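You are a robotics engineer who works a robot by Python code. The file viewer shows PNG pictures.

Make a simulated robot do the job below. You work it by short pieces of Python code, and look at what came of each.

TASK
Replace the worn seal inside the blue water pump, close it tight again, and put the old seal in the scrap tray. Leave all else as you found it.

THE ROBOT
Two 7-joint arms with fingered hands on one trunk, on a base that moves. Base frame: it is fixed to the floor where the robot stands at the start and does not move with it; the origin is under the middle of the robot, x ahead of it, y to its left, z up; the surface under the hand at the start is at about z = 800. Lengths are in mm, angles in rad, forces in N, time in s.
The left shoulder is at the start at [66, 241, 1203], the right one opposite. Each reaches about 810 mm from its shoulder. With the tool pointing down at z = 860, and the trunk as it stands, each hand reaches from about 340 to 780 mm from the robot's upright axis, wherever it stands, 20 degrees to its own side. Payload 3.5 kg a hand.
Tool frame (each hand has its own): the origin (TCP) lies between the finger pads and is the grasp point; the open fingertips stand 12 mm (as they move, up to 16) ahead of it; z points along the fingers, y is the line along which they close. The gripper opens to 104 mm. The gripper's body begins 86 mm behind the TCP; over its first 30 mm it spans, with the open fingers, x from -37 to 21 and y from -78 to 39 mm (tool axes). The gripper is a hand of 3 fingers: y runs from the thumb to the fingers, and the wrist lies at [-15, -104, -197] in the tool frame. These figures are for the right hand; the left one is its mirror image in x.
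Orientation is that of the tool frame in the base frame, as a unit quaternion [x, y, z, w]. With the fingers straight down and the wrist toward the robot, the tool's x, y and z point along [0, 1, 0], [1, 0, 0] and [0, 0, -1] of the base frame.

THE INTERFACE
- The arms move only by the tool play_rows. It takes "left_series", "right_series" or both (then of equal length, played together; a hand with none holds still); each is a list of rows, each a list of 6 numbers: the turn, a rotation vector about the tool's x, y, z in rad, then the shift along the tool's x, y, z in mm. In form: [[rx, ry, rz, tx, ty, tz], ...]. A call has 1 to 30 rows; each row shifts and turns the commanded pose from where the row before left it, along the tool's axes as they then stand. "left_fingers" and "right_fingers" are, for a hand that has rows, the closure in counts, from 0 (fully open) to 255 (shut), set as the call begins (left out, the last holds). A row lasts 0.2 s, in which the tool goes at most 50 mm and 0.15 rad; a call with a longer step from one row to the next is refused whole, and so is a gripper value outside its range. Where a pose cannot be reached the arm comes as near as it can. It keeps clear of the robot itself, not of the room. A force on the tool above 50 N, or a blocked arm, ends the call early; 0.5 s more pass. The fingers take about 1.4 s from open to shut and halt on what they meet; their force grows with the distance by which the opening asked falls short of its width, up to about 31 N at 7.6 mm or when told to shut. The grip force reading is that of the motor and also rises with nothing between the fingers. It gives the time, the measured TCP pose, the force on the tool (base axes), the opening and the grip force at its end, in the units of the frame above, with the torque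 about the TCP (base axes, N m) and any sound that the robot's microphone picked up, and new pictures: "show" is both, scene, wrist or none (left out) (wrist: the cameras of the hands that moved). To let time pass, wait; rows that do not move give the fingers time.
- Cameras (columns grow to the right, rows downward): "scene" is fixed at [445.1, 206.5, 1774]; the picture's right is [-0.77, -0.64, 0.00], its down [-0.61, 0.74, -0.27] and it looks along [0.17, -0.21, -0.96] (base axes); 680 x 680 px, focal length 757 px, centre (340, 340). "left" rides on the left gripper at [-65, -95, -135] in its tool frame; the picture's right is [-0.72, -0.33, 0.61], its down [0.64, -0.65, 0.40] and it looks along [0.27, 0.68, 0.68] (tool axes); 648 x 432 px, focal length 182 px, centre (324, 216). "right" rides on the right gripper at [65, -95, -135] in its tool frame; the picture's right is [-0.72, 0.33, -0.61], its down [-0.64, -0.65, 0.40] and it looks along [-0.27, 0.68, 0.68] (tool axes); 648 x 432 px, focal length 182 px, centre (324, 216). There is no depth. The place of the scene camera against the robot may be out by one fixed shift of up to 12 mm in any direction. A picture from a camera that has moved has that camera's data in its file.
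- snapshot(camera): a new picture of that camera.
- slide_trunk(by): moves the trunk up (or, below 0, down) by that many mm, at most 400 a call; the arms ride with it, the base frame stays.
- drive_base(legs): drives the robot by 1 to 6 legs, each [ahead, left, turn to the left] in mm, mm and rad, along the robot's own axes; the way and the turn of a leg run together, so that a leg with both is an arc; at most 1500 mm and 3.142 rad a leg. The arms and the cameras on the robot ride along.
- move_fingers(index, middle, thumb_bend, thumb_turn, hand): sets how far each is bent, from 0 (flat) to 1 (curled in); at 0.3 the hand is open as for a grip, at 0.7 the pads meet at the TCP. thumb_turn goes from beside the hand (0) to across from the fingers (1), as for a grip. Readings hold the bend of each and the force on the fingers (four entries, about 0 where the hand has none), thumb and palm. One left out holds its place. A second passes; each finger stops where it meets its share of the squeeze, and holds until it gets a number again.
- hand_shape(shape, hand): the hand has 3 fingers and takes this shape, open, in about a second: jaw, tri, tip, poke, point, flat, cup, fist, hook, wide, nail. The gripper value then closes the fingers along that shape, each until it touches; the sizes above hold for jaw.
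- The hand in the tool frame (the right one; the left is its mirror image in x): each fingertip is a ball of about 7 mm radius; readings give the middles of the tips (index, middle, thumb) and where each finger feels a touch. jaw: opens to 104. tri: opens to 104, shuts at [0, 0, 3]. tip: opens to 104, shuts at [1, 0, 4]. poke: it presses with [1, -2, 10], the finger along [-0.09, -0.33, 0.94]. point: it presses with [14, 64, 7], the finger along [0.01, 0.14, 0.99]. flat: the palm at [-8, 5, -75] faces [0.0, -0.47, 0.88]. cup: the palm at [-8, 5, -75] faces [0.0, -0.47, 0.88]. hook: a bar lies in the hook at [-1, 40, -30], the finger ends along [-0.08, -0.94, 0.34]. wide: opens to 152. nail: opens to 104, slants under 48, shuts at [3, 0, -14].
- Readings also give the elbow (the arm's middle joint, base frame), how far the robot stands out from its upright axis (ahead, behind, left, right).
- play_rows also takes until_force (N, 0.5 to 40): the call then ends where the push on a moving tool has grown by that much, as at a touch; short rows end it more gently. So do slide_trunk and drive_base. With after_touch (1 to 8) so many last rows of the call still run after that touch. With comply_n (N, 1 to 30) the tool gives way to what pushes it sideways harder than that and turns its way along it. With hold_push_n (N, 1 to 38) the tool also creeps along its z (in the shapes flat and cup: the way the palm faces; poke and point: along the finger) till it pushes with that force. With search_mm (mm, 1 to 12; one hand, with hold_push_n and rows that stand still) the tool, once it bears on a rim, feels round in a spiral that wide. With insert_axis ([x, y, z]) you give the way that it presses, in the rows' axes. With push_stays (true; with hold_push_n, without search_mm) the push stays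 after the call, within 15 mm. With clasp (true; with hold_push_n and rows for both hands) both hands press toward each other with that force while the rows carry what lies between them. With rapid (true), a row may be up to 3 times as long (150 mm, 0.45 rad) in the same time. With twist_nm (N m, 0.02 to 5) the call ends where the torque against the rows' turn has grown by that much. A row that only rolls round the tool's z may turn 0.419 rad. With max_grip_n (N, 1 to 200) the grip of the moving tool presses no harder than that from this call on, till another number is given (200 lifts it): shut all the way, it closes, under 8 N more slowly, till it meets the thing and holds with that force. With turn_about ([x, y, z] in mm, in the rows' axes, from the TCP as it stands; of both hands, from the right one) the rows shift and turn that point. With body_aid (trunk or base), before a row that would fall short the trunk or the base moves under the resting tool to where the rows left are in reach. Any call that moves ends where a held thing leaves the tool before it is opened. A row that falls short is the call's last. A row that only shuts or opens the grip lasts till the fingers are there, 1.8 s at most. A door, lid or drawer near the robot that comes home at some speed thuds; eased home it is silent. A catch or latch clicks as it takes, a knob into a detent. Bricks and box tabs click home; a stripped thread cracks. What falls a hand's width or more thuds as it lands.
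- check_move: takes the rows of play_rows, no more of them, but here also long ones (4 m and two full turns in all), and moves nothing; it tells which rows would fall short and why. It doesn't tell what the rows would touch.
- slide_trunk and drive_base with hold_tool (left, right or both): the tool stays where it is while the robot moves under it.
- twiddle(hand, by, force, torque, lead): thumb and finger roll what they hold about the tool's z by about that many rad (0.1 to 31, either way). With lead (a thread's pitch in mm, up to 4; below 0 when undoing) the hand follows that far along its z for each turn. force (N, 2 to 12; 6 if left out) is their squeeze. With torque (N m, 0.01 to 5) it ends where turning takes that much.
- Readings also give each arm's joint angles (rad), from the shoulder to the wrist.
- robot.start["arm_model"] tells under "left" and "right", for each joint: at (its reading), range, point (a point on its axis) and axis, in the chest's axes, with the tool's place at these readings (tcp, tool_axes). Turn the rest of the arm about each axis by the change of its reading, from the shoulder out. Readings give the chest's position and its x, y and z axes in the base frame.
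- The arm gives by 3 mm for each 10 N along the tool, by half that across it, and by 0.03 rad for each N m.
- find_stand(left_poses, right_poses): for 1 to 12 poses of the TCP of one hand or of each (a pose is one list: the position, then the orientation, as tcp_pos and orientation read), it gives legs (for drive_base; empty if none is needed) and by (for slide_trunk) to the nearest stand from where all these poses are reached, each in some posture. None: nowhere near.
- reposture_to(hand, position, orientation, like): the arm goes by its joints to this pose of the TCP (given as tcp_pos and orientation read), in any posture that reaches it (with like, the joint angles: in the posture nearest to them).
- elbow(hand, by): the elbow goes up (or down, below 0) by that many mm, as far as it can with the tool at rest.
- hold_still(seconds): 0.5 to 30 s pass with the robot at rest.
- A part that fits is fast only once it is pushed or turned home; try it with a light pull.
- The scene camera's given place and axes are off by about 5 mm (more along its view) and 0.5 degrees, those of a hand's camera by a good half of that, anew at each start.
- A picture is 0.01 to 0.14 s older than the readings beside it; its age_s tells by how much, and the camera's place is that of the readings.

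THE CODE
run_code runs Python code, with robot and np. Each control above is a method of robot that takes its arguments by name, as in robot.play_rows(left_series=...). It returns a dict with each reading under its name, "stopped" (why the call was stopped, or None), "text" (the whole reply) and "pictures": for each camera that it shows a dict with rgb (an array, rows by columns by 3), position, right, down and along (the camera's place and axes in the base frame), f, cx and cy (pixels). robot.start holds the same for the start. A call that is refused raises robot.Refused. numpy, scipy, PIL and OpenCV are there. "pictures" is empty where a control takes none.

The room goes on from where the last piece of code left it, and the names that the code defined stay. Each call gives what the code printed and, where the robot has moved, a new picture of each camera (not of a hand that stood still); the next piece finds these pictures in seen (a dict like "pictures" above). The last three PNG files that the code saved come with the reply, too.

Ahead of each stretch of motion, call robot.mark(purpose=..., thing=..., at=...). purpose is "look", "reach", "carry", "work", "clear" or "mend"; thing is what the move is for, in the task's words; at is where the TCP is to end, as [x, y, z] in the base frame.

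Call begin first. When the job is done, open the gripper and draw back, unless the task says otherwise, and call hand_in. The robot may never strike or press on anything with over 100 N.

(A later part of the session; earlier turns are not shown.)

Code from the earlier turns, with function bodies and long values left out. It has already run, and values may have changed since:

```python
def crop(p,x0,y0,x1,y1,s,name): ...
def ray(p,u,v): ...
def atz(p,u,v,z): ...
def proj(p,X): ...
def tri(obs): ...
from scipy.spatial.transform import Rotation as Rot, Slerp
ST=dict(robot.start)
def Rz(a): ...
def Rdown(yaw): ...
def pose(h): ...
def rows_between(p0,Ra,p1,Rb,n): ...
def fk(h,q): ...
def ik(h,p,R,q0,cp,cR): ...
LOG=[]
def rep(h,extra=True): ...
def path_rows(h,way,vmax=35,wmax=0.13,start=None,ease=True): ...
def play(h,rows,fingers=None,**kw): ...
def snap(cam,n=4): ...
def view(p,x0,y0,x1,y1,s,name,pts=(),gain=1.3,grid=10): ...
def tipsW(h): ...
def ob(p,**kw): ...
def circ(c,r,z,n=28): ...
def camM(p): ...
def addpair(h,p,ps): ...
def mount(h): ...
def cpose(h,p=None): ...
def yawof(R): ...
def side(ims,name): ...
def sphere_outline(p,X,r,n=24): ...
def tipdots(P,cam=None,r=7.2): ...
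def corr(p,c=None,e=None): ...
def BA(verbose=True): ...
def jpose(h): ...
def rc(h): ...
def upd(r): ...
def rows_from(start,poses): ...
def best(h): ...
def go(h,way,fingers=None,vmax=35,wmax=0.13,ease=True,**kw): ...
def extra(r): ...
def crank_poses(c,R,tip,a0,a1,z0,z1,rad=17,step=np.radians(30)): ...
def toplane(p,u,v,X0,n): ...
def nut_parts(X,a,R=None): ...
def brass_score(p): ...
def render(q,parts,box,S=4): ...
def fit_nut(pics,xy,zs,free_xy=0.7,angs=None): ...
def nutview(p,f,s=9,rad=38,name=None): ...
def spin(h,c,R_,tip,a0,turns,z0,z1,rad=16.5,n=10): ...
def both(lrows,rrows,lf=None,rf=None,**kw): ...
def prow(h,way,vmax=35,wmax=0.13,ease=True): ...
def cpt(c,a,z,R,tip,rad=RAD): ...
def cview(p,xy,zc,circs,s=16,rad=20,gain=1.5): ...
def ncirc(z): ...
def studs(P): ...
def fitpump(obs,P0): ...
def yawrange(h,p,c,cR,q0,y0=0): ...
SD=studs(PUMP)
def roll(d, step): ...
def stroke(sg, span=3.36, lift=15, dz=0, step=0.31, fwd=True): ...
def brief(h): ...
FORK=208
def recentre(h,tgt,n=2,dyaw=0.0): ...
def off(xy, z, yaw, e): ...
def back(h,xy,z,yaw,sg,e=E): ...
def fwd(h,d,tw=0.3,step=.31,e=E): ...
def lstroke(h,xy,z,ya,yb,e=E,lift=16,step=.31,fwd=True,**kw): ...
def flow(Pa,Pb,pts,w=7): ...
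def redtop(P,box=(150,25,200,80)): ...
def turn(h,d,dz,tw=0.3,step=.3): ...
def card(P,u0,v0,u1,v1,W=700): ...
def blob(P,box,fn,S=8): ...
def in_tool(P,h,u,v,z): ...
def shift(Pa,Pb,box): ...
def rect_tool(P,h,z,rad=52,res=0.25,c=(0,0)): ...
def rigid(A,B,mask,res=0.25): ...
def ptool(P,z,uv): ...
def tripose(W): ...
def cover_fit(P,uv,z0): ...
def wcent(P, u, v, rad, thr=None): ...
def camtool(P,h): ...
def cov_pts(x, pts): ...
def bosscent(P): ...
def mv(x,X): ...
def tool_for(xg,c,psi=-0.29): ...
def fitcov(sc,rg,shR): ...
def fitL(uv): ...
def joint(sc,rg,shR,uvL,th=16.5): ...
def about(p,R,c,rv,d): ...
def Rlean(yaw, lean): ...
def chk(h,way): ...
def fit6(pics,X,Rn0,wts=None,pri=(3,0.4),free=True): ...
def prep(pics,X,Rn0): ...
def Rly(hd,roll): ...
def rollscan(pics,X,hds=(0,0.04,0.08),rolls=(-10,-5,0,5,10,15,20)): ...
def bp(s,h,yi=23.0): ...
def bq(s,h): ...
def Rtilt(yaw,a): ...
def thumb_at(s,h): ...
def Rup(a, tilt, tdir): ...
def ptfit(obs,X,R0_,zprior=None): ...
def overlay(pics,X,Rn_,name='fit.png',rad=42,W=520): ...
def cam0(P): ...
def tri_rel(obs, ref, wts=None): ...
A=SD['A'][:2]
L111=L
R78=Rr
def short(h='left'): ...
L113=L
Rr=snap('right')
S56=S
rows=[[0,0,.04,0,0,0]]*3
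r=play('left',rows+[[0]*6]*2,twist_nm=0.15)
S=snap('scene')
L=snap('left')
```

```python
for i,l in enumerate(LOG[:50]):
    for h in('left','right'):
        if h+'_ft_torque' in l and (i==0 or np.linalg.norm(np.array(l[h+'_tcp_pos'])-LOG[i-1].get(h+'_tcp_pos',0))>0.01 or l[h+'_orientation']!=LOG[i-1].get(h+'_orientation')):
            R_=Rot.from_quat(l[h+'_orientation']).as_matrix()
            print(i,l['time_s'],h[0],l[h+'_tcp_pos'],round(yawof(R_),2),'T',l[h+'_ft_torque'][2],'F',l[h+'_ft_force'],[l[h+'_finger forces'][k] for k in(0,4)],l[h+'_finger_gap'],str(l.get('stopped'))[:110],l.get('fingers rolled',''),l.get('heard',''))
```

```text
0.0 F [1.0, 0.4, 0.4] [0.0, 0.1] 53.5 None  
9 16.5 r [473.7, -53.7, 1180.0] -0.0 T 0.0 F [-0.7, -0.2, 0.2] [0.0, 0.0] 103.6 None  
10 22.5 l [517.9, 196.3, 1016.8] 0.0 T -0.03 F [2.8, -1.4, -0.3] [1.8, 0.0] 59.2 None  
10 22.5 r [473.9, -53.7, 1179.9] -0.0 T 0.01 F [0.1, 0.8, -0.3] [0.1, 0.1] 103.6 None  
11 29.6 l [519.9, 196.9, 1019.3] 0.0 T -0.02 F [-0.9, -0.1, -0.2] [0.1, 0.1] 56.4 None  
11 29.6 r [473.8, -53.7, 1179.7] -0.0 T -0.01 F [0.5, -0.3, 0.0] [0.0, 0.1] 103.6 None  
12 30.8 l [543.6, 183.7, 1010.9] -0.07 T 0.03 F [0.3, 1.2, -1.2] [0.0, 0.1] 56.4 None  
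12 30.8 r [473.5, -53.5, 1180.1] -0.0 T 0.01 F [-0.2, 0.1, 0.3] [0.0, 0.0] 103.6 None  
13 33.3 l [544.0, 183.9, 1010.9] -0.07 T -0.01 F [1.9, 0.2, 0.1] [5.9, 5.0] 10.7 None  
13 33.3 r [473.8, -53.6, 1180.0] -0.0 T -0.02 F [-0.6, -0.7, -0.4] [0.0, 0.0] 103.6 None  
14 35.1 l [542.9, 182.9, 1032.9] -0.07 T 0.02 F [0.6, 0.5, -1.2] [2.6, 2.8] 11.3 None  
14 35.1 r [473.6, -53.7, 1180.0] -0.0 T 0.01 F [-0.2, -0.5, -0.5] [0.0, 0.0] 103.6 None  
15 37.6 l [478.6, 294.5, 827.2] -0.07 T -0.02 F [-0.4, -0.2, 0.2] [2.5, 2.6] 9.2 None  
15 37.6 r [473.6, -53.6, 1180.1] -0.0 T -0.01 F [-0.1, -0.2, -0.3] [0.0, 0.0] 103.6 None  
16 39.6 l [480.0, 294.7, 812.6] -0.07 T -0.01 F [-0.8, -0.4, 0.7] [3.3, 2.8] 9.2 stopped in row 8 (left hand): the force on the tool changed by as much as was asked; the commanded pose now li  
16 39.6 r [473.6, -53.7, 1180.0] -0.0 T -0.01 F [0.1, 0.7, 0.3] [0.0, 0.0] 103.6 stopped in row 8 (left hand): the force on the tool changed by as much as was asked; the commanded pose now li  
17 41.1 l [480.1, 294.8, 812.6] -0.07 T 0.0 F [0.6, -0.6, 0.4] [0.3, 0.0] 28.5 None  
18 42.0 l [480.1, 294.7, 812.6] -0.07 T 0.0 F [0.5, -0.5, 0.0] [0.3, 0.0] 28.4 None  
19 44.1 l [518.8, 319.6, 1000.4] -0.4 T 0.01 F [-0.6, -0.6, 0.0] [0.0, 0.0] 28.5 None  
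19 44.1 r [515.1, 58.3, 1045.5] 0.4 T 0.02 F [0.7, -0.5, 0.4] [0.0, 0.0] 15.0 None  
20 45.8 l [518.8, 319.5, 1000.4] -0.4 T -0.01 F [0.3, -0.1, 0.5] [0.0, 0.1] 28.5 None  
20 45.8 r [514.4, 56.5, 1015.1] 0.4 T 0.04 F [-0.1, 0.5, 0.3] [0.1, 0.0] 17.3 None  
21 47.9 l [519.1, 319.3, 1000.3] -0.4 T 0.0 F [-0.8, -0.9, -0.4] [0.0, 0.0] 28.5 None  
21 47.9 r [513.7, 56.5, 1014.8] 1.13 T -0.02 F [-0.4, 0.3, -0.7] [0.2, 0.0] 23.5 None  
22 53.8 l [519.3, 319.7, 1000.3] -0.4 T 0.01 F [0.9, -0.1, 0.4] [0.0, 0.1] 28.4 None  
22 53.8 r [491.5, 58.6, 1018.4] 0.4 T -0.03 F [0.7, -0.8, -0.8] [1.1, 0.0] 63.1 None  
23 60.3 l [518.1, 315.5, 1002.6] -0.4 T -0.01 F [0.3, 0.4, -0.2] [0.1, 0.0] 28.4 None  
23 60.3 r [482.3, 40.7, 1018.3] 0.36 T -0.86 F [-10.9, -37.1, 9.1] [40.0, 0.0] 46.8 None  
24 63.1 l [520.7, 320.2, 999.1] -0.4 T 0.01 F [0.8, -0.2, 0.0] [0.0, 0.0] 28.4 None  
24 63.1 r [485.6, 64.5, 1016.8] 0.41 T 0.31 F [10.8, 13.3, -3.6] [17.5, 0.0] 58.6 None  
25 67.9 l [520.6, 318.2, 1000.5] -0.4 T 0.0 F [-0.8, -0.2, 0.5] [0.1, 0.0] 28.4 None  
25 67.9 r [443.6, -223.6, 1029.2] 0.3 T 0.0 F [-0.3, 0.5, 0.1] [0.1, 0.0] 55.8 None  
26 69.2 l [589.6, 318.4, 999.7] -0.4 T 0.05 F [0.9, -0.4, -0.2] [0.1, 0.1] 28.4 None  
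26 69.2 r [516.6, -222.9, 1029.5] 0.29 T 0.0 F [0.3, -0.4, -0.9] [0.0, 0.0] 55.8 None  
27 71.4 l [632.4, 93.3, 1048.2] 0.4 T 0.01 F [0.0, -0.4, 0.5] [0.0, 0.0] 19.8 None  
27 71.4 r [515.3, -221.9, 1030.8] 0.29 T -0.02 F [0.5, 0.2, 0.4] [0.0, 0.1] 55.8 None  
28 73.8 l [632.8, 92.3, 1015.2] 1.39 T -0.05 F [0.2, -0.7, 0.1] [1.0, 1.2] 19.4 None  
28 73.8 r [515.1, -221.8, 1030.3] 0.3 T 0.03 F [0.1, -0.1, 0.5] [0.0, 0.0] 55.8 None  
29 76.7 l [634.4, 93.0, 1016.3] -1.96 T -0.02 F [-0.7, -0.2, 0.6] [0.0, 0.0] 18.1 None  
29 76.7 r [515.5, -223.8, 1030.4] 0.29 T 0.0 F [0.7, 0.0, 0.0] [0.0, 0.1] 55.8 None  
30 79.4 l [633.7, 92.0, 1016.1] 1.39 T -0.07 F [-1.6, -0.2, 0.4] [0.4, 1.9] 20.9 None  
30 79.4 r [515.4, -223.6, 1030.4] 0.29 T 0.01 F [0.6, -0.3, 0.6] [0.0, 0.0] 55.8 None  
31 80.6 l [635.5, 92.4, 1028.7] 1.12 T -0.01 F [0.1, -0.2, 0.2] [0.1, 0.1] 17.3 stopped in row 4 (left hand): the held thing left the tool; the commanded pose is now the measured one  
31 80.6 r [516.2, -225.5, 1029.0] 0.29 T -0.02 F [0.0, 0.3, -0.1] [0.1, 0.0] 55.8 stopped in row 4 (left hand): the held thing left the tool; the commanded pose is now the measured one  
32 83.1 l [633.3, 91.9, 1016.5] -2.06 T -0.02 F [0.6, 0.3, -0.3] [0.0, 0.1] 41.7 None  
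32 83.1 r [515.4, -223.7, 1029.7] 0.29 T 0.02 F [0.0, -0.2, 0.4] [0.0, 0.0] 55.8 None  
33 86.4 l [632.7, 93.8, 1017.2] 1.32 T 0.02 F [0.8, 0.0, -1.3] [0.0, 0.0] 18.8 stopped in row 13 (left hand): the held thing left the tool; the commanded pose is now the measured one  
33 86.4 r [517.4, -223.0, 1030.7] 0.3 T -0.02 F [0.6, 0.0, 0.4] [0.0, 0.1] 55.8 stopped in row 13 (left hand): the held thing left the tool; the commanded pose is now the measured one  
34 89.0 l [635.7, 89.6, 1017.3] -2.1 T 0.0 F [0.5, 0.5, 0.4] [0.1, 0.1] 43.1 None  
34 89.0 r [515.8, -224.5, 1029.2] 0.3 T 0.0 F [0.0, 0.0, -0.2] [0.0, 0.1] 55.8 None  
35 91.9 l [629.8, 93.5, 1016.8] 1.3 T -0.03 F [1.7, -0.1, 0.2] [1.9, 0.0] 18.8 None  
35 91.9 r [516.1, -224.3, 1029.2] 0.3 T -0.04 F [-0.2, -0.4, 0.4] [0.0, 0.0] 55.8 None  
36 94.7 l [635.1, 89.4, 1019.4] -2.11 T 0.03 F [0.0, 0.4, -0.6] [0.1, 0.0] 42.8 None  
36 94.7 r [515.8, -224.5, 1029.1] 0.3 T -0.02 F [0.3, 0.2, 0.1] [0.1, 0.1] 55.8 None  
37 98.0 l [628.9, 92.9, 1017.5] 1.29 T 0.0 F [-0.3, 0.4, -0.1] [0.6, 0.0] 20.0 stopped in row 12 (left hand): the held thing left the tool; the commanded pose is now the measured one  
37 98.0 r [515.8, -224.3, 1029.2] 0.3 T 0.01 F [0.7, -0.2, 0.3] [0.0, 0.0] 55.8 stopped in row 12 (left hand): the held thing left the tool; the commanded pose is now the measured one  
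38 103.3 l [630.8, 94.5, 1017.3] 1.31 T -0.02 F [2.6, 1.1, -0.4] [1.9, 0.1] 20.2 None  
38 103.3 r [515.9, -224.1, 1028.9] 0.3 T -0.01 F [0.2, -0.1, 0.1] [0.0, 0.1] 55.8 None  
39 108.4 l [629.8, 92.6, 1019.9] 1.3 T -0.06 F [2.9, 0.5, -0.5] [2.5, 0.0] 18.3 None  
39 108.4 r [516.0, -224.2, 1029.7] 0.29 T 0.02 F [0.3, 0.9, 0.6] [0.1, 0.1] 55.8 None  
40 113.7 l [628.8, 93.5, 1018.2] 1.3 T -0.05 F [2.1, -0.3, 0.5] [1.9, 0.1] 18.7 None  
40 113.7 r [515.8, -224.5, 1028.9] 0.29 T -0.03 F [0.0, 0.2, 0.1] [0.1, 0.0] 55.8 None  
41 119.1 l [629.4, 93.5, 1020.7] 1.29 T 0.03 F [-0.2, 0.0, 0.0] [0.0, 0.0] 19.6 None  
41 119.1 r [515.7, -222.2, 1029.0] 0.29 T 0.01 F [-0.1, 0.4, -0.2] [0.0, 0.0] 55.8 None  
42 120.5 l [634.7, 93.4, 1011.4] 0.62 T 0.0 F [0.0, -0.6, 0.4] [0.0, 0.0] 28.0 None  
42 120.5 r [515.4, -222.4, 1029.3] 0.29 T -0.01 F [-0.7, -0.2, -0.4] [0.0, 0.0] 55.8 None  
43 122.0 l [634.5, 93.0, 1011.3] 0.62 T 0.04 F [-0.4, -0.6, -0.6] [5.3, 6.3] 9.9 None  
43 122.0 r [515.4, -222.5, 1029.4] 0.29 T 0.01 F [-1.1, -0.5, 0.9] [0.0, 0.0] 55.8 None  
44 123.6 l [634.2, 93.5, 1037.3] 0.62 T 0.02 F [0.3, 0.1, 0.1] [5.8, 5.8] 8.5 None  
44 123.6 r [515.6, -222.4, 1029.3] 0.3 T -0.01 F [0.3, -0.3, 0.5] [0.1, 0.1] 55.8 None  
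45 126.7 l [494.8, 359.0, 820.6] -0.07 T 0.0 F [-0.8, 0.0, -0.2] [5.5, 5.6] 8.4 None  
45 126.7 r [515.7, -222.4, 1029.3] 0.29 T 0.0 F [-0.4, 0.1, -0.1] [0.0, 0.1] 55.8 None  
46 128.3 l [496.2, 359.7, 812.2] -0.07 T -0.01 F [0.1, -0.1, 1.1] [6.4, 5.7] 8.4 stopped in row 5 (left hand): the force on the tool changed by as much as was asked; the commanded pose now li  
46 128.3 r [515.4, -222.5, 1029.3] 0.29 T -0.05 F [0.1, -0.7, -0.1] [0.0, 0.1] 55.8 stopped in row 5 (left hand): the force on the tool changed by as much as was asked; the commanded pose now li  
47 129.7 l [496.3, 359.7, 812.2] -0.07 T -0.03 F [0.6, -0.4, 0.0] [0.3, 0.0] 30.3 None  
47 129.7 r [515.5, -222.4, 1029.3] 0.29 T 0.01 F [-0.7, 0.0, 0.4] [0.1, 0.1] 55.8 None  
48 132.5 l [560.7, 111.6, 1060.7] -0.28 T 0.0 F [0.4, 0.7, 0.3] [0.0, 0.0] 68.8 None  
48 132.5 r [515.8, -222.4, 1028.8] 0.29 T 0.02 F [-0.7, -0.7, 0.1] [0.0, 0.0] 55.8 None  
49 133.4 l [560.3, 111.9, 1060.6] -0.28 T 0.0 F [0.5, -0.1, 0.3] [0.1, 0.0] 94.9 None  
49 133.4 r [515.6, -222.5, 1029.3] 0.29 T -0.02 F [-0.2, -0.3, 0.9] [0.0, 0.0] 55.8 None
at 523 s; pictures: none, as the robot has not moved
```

```python
p,R=best('left')
N2=np.array([494.6,360.5]); a2=np.radians(65); yaw2=a2-np.pi/2
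T2=np.array([*(N2+13*np.array([np.cos(a2),np.sin(a2)])),836.])
way=[(p+[0,0,2],Rdown(-1.9)),(p+[0,0,30],Rdown(-1.7)),(np.array([600,200,1055.]),Rdown(-1.3)),(np.array([540,320,1000.]),Rdown(-.8)),(T2+[0,0,40],Rdown(yaw2)),(T2,Rdown(yaw2))]
print(chk('left',way))
rows=prow('left',way,vmax=36,wmax=.13);print(len(rows))
robot.mark(purpose='reach',thing='second wing nut',at=[float(v) for v in T2])
r=play('left',rows); short()
L=snap('left');S=snap('scene');L116=L;S58=S
print(fit_nut([L,S],N2,[801.5],free_xy=2))
print(fit_nut([L],N2,[801.5],free_xy=2))
c=proj(corr(S),[*N2,810]).astype(int)
side([view(L,315,220,385,290,7,None),view(S,c[0]-30,c[1]-30,c[0]+30,c[1]+30,8,None),view(S,250,313,300,363,10,None)],'a.png')
```

```text
every row is in reach
18
t=526.9 p=[501.2 374.9 834.5] yaw=-0.45 F=[-0.1, -0.2, -0.1] Tz=-0.02 ff=[0.1, 0.1, 0.0] tips=[[0.1, 16.2, 4.7], [0.1, -17.7, 2.7]] touch=None stop=None []
{'a': np.float64(1.1361951172137033), 'deg': np.float64(65.1), 'z': np.float64(800.6), 'xy': array([494.6, 360.2]), 'score': 273}
{'a': np.float64(1.1434927461617403), 'deg': np.float64(65.5), 'z': np.float64(795.9), 'xy': array([497.4, 359.6]), 'score': 211}
at 527 s; pictures: scene, left, a.png
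```

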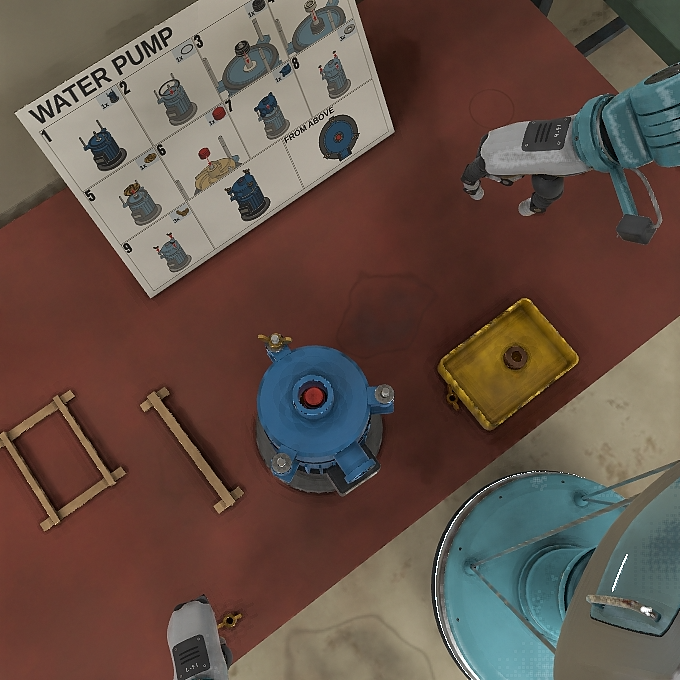

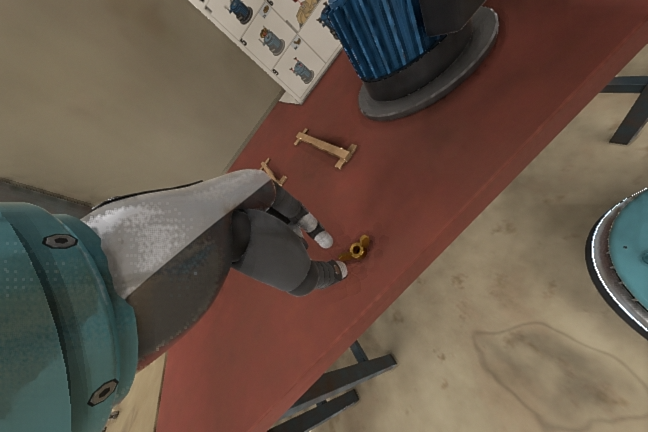

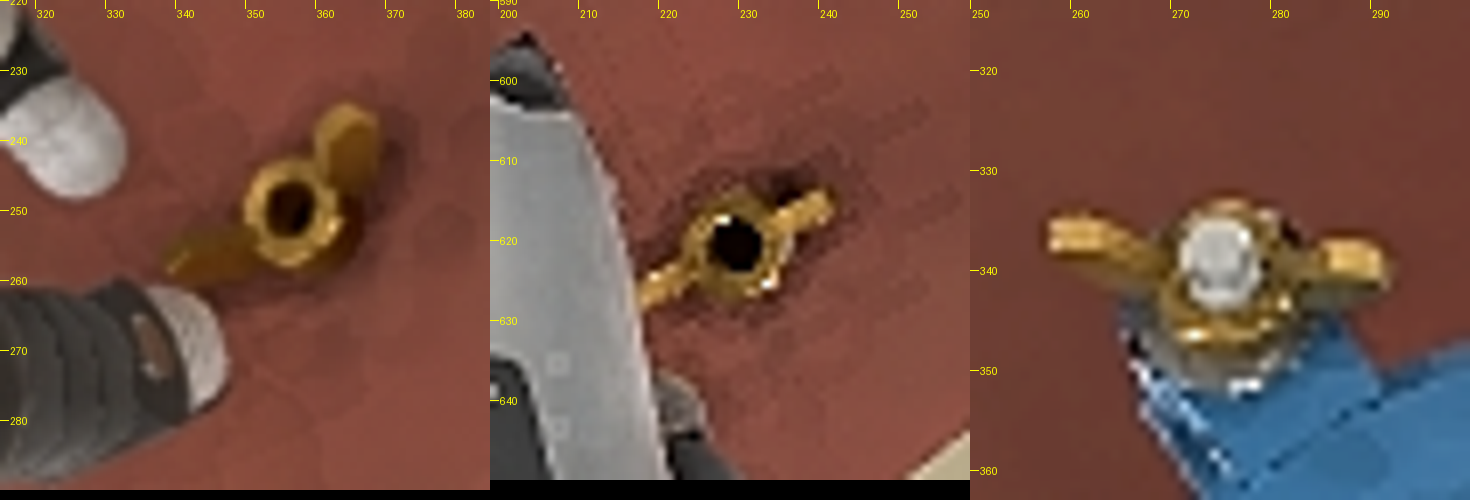

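```python
p,R=best('left')
hb=in_tool(L116,'left',356.0,249.7,p[2]-811); print(hb, p+R@hb, R.T@(np.array([494.6,360.3,811])-p))
hubxy=0.5*((p+R@hb)[:2]+np.array([494.6,360.3]))
Rg=Rdown(yaw2); Tg=np.array([*hubxy,818.4])-Rg@[-12.8,-0.8,0]
print(Tg)
r=go('left',[(Tg+[0,0,6],Rg),(Tg,Rg)],vmax=9,wmax=.05,until_force=4); short()
L=snap('left');p,R=best('left'); L117=L
view(L,315,220,385,290,9,'a.png',pts=[proj(cam0(L),p+R@[-12.8,-.8,7.4])])
```

```text
[-17.3   -0.72  23.5 ] [493.09 359.54 811.03] [-15.96   0.32  23.53]
[499.98 371.18 818.4 ]
t=528.1 p=[499.9 371.6 819.3] yaw=-0.43 F=[0.0, 0.8, 0.0] Tz=-0.01 ff=[0.0, 0.1, 0.1] tips=[[0.1, 16.2, 4.7], [0.1, -17.7, 2.7]] touch=None stop=None []
at 528 s; pictures: scene, left, a.png
```

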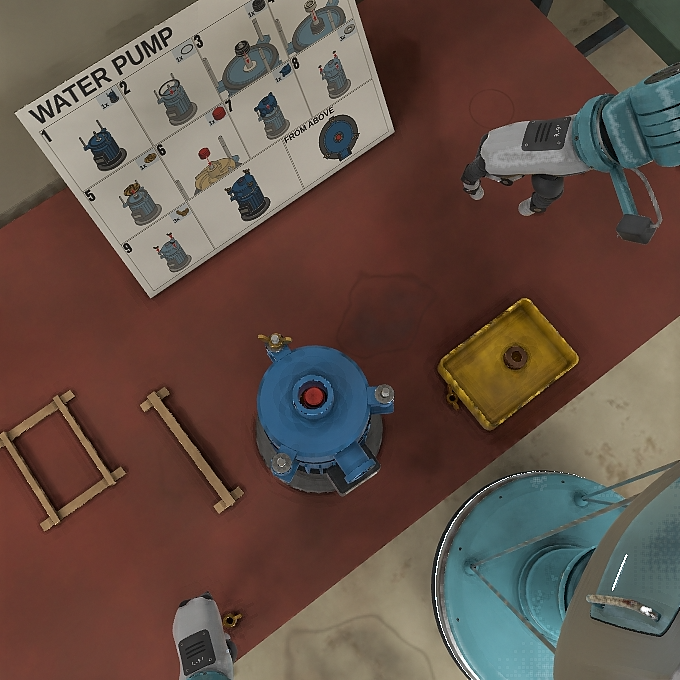

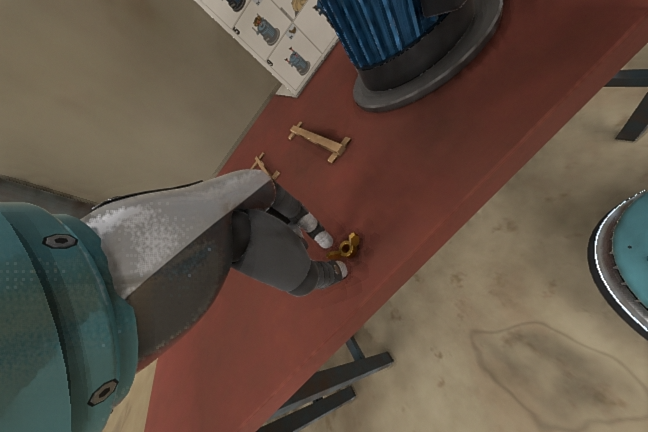

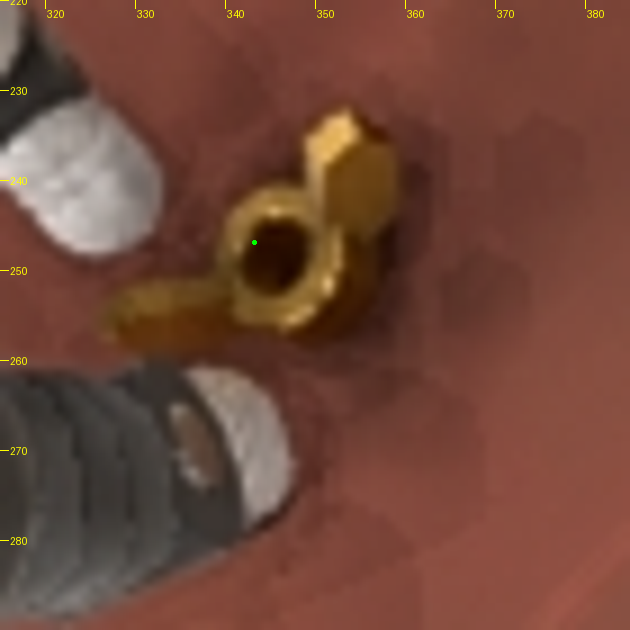

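```python
print(in_tool(L117,'left',345.3-1.2,248.4-.2,8.3))
r=play('left',[[0,0,0,0,0,0.5]]+[[0]*6]*2,255,max_grip_n=6); short()
L=snap('left');L118=L
side([view(L117,315,220,385,290,8,None),view(L,315,220,385,290,8,None)],'a.png')
```

```text
[-12.74  -0.97   8.3 ]
t=530.0 p=[500.1 370.9 817.7] yaw=-0.43 F=[0.5, -0.4, 0.1] Tz=0.0 ff=[4.6, 0.0, 4.6] tips=[[-1.5, 6.8, 4.3], [0.5, -6.3, 2.4]] touch=[[-0.4, 1.3, 2.9], None, [0.1, -1.3, 2.7]] stop=None []
at 530 s; pictures: scene, left, a.png
```

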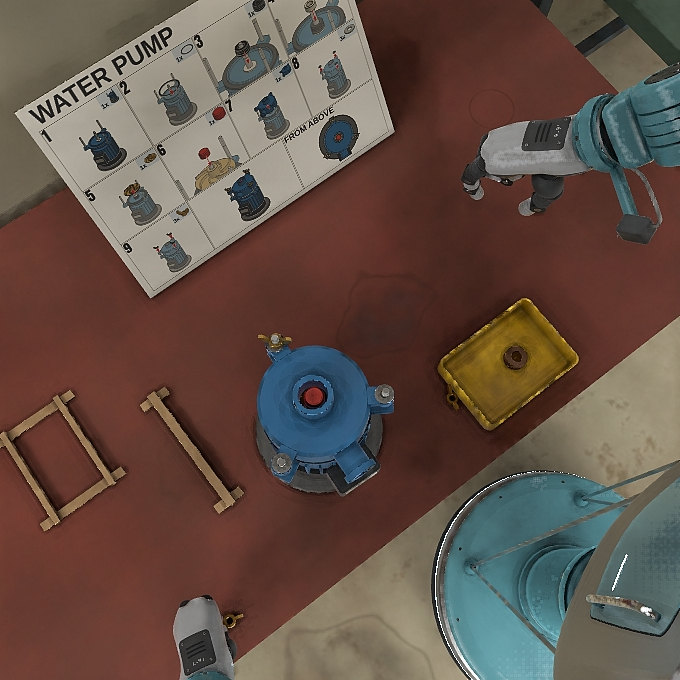

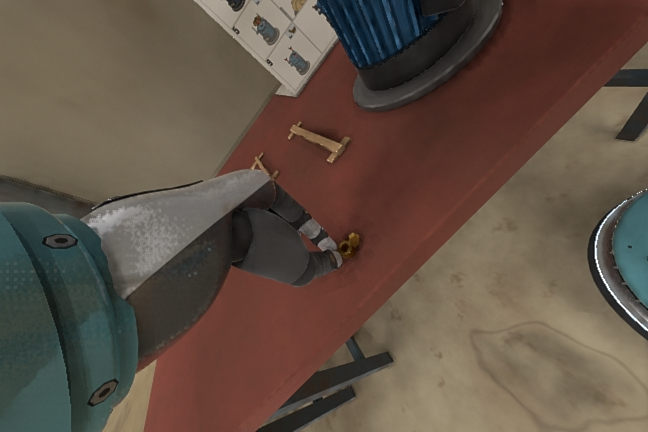

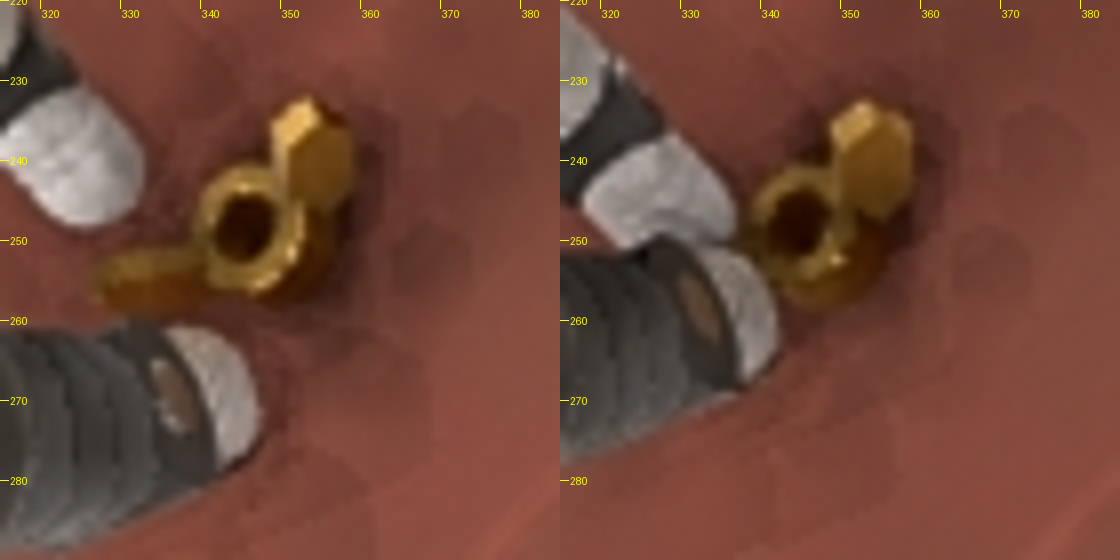

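```python
p,R=best('left')
ht=in_tool(L118,'left',344.6-1.2,247.8-.2,7.3); print(ht)
NT2=np.array([ht[0],ht[1],16.8]); C=SD['C'][:2]
print(proj(cam0(R78),SD['C']))
Rh=Rdown(-1.75); tgt=np.array([*C,1020.5])-Rh@NT2
way=[(p+[0,0,25],R),(np.array([512,345,950.]),Rdown(-.8)),(np.array([540,255,1050.]),Rdown(-1.4)),(tgt+[0,6,14],Rh),(tgt,Rh)]
print(tgt,chk('left',way))
S59=snap('scene');R79=snap('right')
rows=prow('left',way,vmax=26,wmax=.11);print(len(rows))
robot.mark(purpose='carry',thing='second wing nut',at=[float(v) for v in tgt])
r=play('left',rows); short()
L=snap('left');S=snap('scene');Rr=snap('right');L119=L;S60=S;R80=Rr
c=proj(cam0(Rr),SD['C']).astype(int)
side([view(L,325,228,380,278,9,None,pts=[proj(cam0(L),SD['C'])]),view(S,261,442,301,482,12,None,pts=[(281.2,462)]),view(Rr,c[0]-25,max(0,c[1]-30),c[0]+25,max(0,c[1]-30)+50,9.5,None,pts=[proj(cam0(Rr),SD['C'])])],'a.png')
view(R79,c[0]-25,max(0,c[1]-30),c[0]+25,max(0,c[1]-30)+50,12,'b.png',pts=[proj(cam0(R79),SD['C'])])
```

```text
[-12.77  -0.65   7.3 ]
[108.25 -23.94]
[ 556.52  182.48 1037.3 ] every row is in reach
16
t=533.6 p=[ 554.8  182.9 1037.9] yaw=-1.75 F=[-0.3, 0.1, 0.0] Tz=-0.01 ff=[4.5, 0.0, 4.5] tips=[[-1.5, 6.8, 4.3], [0.5, -6.3, 2.4]] touch=[[-0.9, 2.3, 3.2], None, [0.4, -1.0, 2.6]] stop=None []
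at 534 s; pictures: scene, left, a.png, b.png
```

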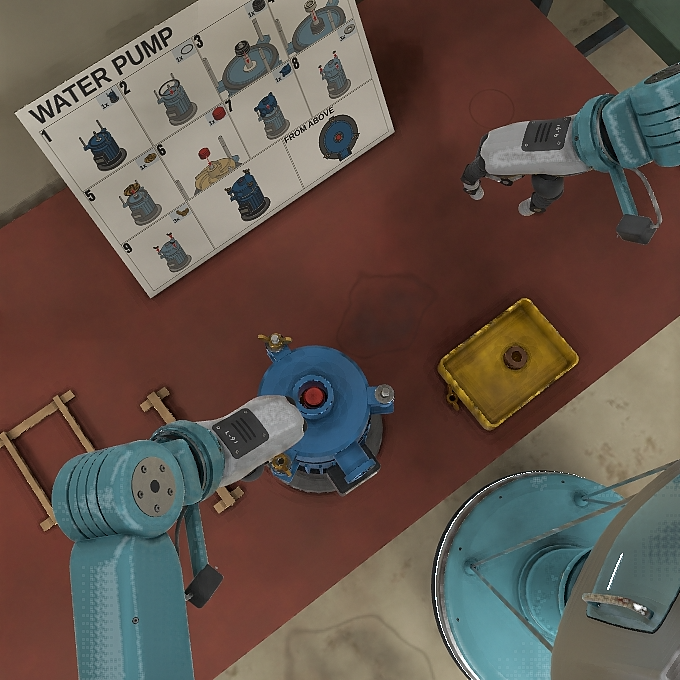

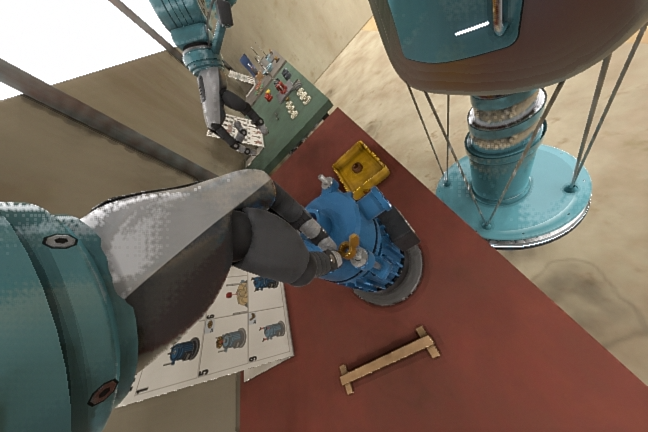

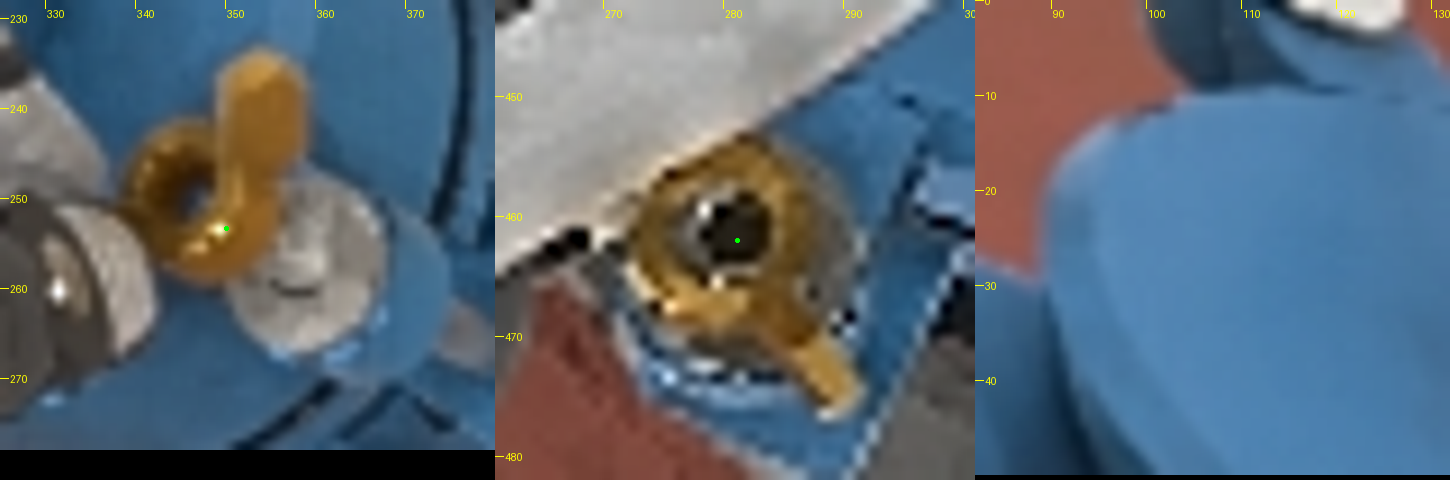

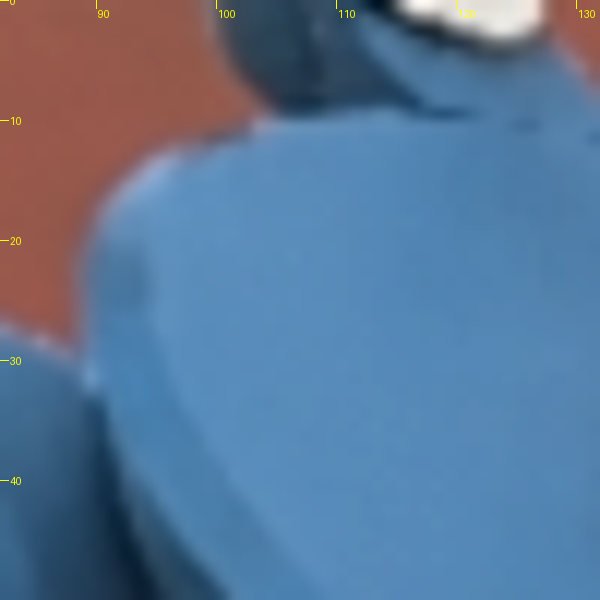

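```python
p,R=best('left')
xh=R@[1,0,0]; a0=np.arctan2(xh[1],xh[0])
print('scene',proj(cam0(S60),SD['C']),proj(cam0(S60),SD['C']+[0,0,13.5]))
q=cam0(L119);print('left',proj(q,SD['C']),proj(q,[*C,998.7]))
X,Rn,offs,sc=fit6([L119,S60],p+R@NT2,Rup(a0,0.0,0))
print(X,Rn.round(3),offs,sc)
print('in tool',R.T@(X-p),(R.T@Rn).round(3))
print('tilt',np.degrees(np.arccos(Rn[2,2])),np.degrees(np.arctan2(Rn[1,2],Rn[0,2])))
side([view(L117,332,228,364,262,16,None,gain=1.8,grid=2),view(L119,332,228,372,268,14,None,gain=1.5,grid=2),view(S60,268,450,294,478,20,None,gain=1.5,grid=2)],'a.png')
```

```text
scene [280.95 461.96] [279.88 460.4 ]
left [350.16 253.44] [359.06 257.9 ]
[ 544.35  186.05 1020.94] [[ 0.97  0.23  0.  ]
 [-0.23  0.97  0.04]
 [ 0.01 -0.04  1.  ]] [ 0.9 -0.4 -0.4 -0.3] 320.43174881841827
in tool [-10.91  -1.23  16.89] [[ 1.    0.05 -0.  ]
 [ 0.05 -1.   -0.05]
 [-0.01  0.04 -1.  ]]
tilt 2.516303372295865 88.33188404758876
at 534 s; pictures: fit.png, a.png
```

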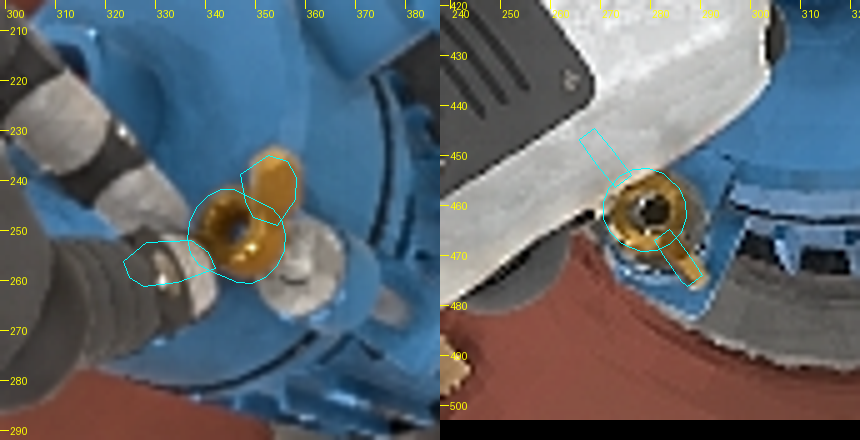

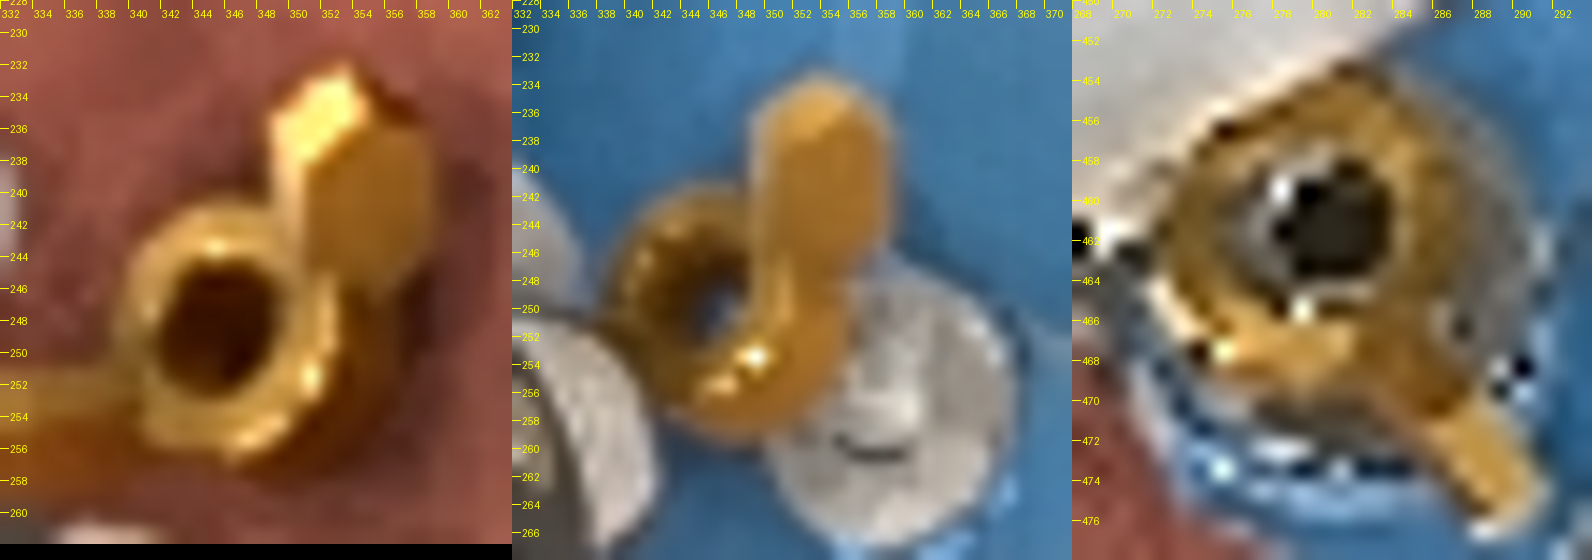

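```python
p,R=best('left')
Xc=np.array([C[0]+.77,C[1]+.64,1020.9])
xh=R@[1,0,0]; axis_now=np.array([0,0,1.])-0.095*xh
rv=np.degrees(np.cross(axis_now,[0,0,1]))
def at_(z,f=1): return about(p,R,Xc,rv*f,(np.array([*C,z])-Xc)*[f,f,1])
rows=rows_from((p,R),[at_(1019.5,.5),at_(1018.3),at_(1017.3),at_(1016),at_(1014),at_(1012),at_(1010)])
r=play('left',rows,until_force=2.0); short()
L=snap('left');S=snap('scene');L120=L;S61=S
side([view(L,332,228,372,268,14,None,gain=1.5,grid=2),view(S,268,450,294,478,20,None,gain=1.5,grid=2)],'a.png')
```

```text
t=535.4 p=[ 556.8  181.9 1026. ] yaw=-1.75 F=[-0.1, -1.3, 0.6] Tz=0.0 ff=[2.8, 0.0, 2.6] tips=[[-1.7, 5.1, 2.9], [-1.1, -4.1, 1.9]] touch=[[-0.6, 2.3, 3.9], None, [-0.6, -0.8, 2.2]] stop=None []
at 535 s; pictures: scene, left, a.png
```

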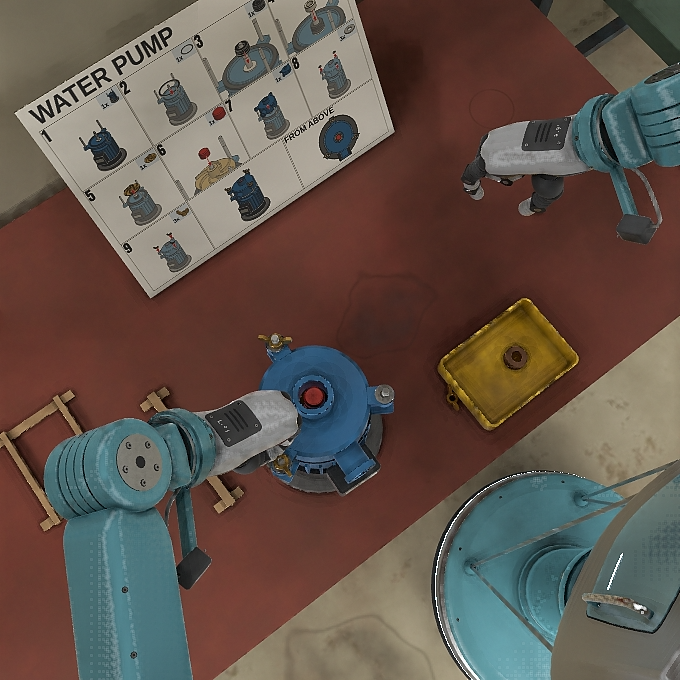

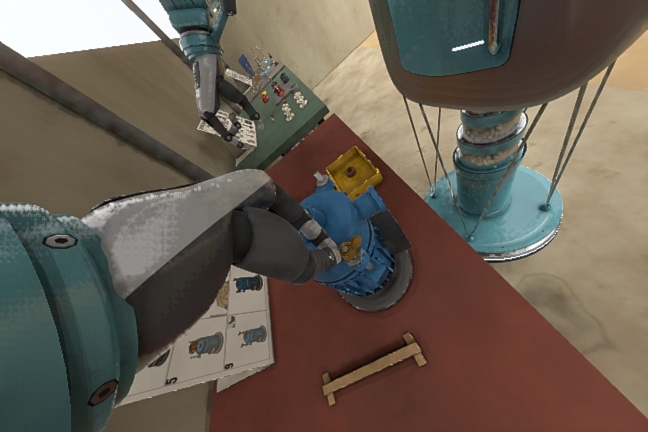

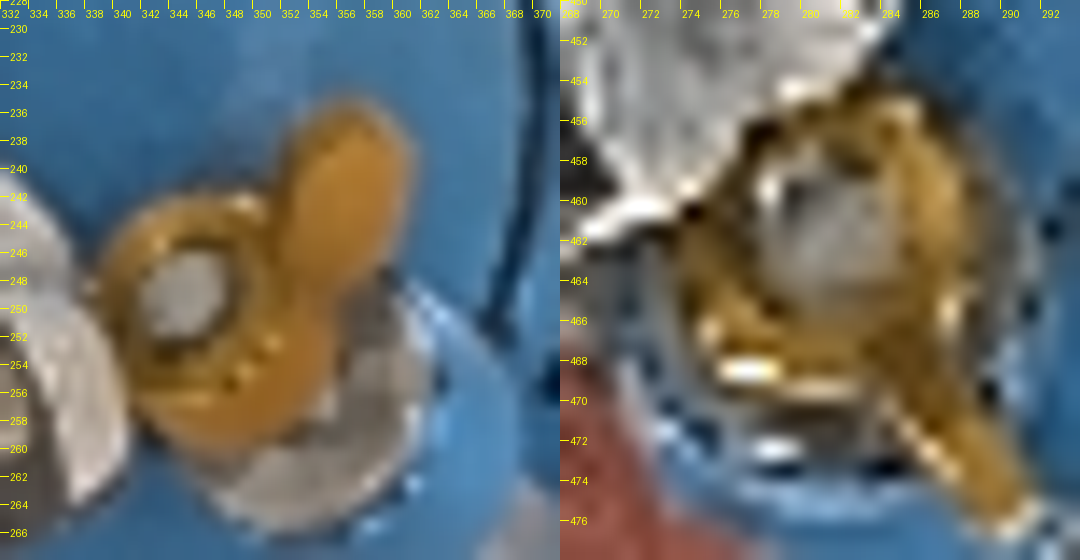

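```python
p,R=best('left')
r=play('left',rows_from((p,R),[(p+[0,0,-2.5],R)]),FORK,max_grip_n=200); short()
L=snap('left');L121=L
robot.mark(purpose='work',thing='second wing nut',at=[float(C[0]),float(C[1]),1019])
r=lstroke('left',C,1019,0.9,-2.5,e=2.5,twist_nm=0.2); short()
L=snap('left');S=snap('scene');L122=L
side([view(L121,325,228,380,278,9,None),view(L111,305,215,375,285,7,None),view(L,305,215,375,285,7,None)],'a.png')
```

```text
t=536.0 p=[ 556.2  181.7 1023.6] yaw=-1.75 F=[0.6, 0.1, -0.4] Tz=-0.01 ff=[0.2, 0.1, 0.2] tips=[[-1.8, 6.3, 3.3], [0.2, -6.2, 2.2]] touch=None stop=None []
t=541.3 p=[ 542.5  187.3 1018.8] yaw=-2.50 F=[-0.4, -2.1, -0.7] Tz=0.01 ff=[2.3, 0.0, 0.0] tips=[[-0.2, 16.4, 4.1], [-0.3, -17.3, 3.3]] touch=[[-3.6, 13.0, 4.0], None, None] stop=None []
at 541 s; pictures: scene, left, a.png
```

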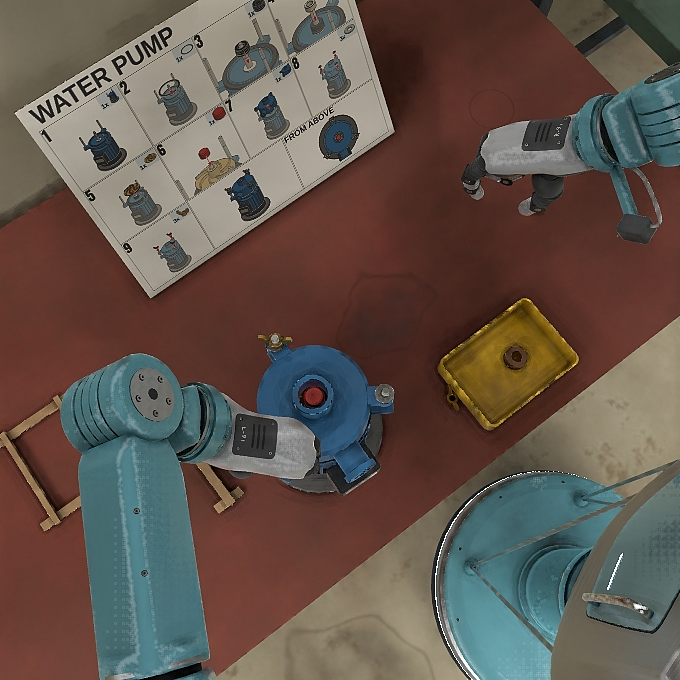

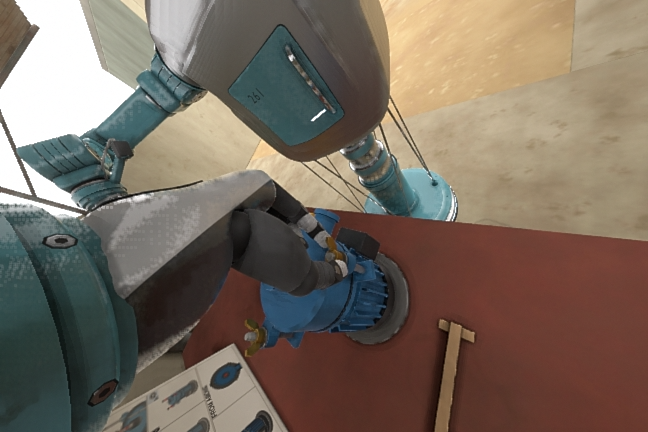

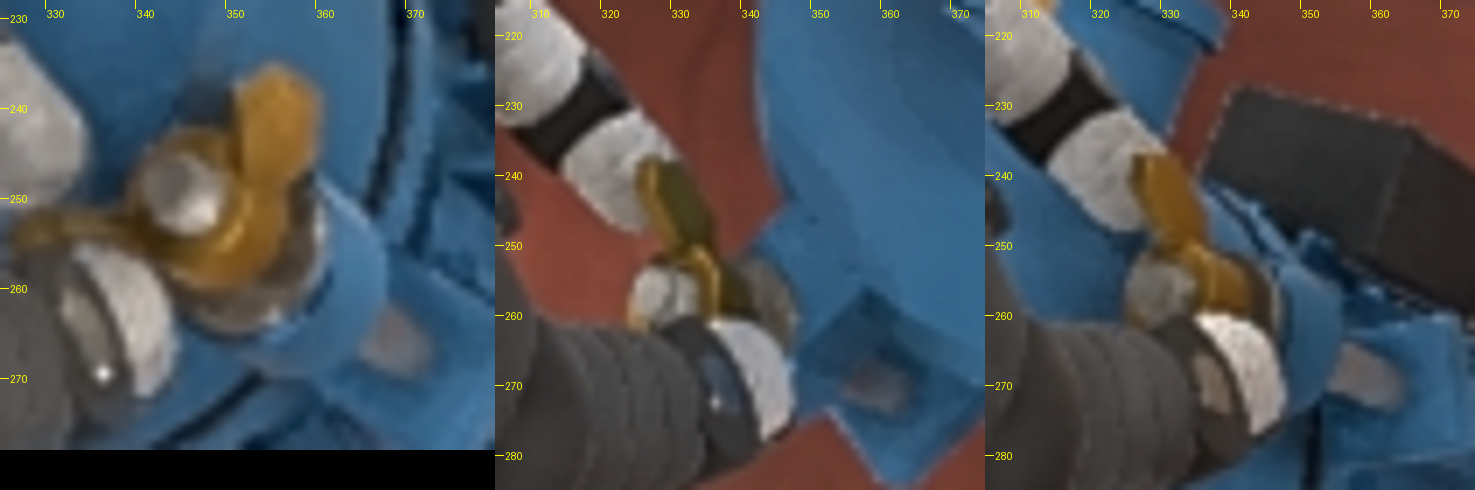

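```python
for k in range(6):
    r=lstroke('left',C,1018.6-0.5*k,0.9,-2.5,e=2.0,twist_nm=0.15); short()
    if r['stopped'] or ST['left_finger forces'][0]>4.5 or ST['left_finger forces'][0]+ST['left_finger forces'][4]<0.8: break
L=snap('left');L123=L
side([view(L122,305,215,375,285,7,None),view(L,305,215,375,285,7,None),view(L113,305,215,375,285,7,None)],'a.png')
```

```text
t=546.6 p=[ 543.2  187.3 1019.4] yaw=-2.50 F=[0.9, -1.1, -0.7] Tz=0.04 ff=[2.4, 0.0, 0.0] tips=[[-0.2, 16.4, 4.1], [-0.3, -17.3, 3.3]] touch=[[-4.2, 13.1, 4.0], None, None] stop=None []
t=552.4 p=[ 542.8  185.5 1018.1] yaw=-2.50 F=[0.9, -2.7, -0.4] Tz=0.01 ff=[2.4, 0.0, 0.1] tips=[[-0.2, 16.4, 4.1], [-0.3, -17.3, 3.3]] touch=[[-5.3, 12.9, 3.3], None, None] stop=None []
t=557.7 p=[ 542.   187.8 1016.7] yaw=-2.50 F=[0.2, -3.6, -0.8] Tz=0.04 ff=[2.6, 0.0, 0.1] tips=[[-0.2, 16.4, 4.1], [-0.3, -17.3, 3.3]] touch=[[-3.8, 12.3, 4.1], None, None] stop=None []
t=563.7 p=[ 543.8  186.2 1017.7] yaw=-2.50 F=[-0.3, -2.1, -0.7] Tz=-0.01 ff=[1.8, 0.0, 0.0] tips=[[-0.2, 16.4, 4.1], [-0.7, -17.5, 2.7]] touch=[[-5.0, 13.6, 3.8], None, None] stop=None []
t=568.9 p=[ 542.7  187.7 1016.6] yaw=-2.50 F=[2.8, -2.5, 0.3] Tz=0.09 ff=[0.0, 0.1, 0.0] tips=[[0.2, 17.1, 3.9], [0.1, -18.9, 3.2]] touch=None stop=None []
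at 570 s; pictures: scene, a.png
```

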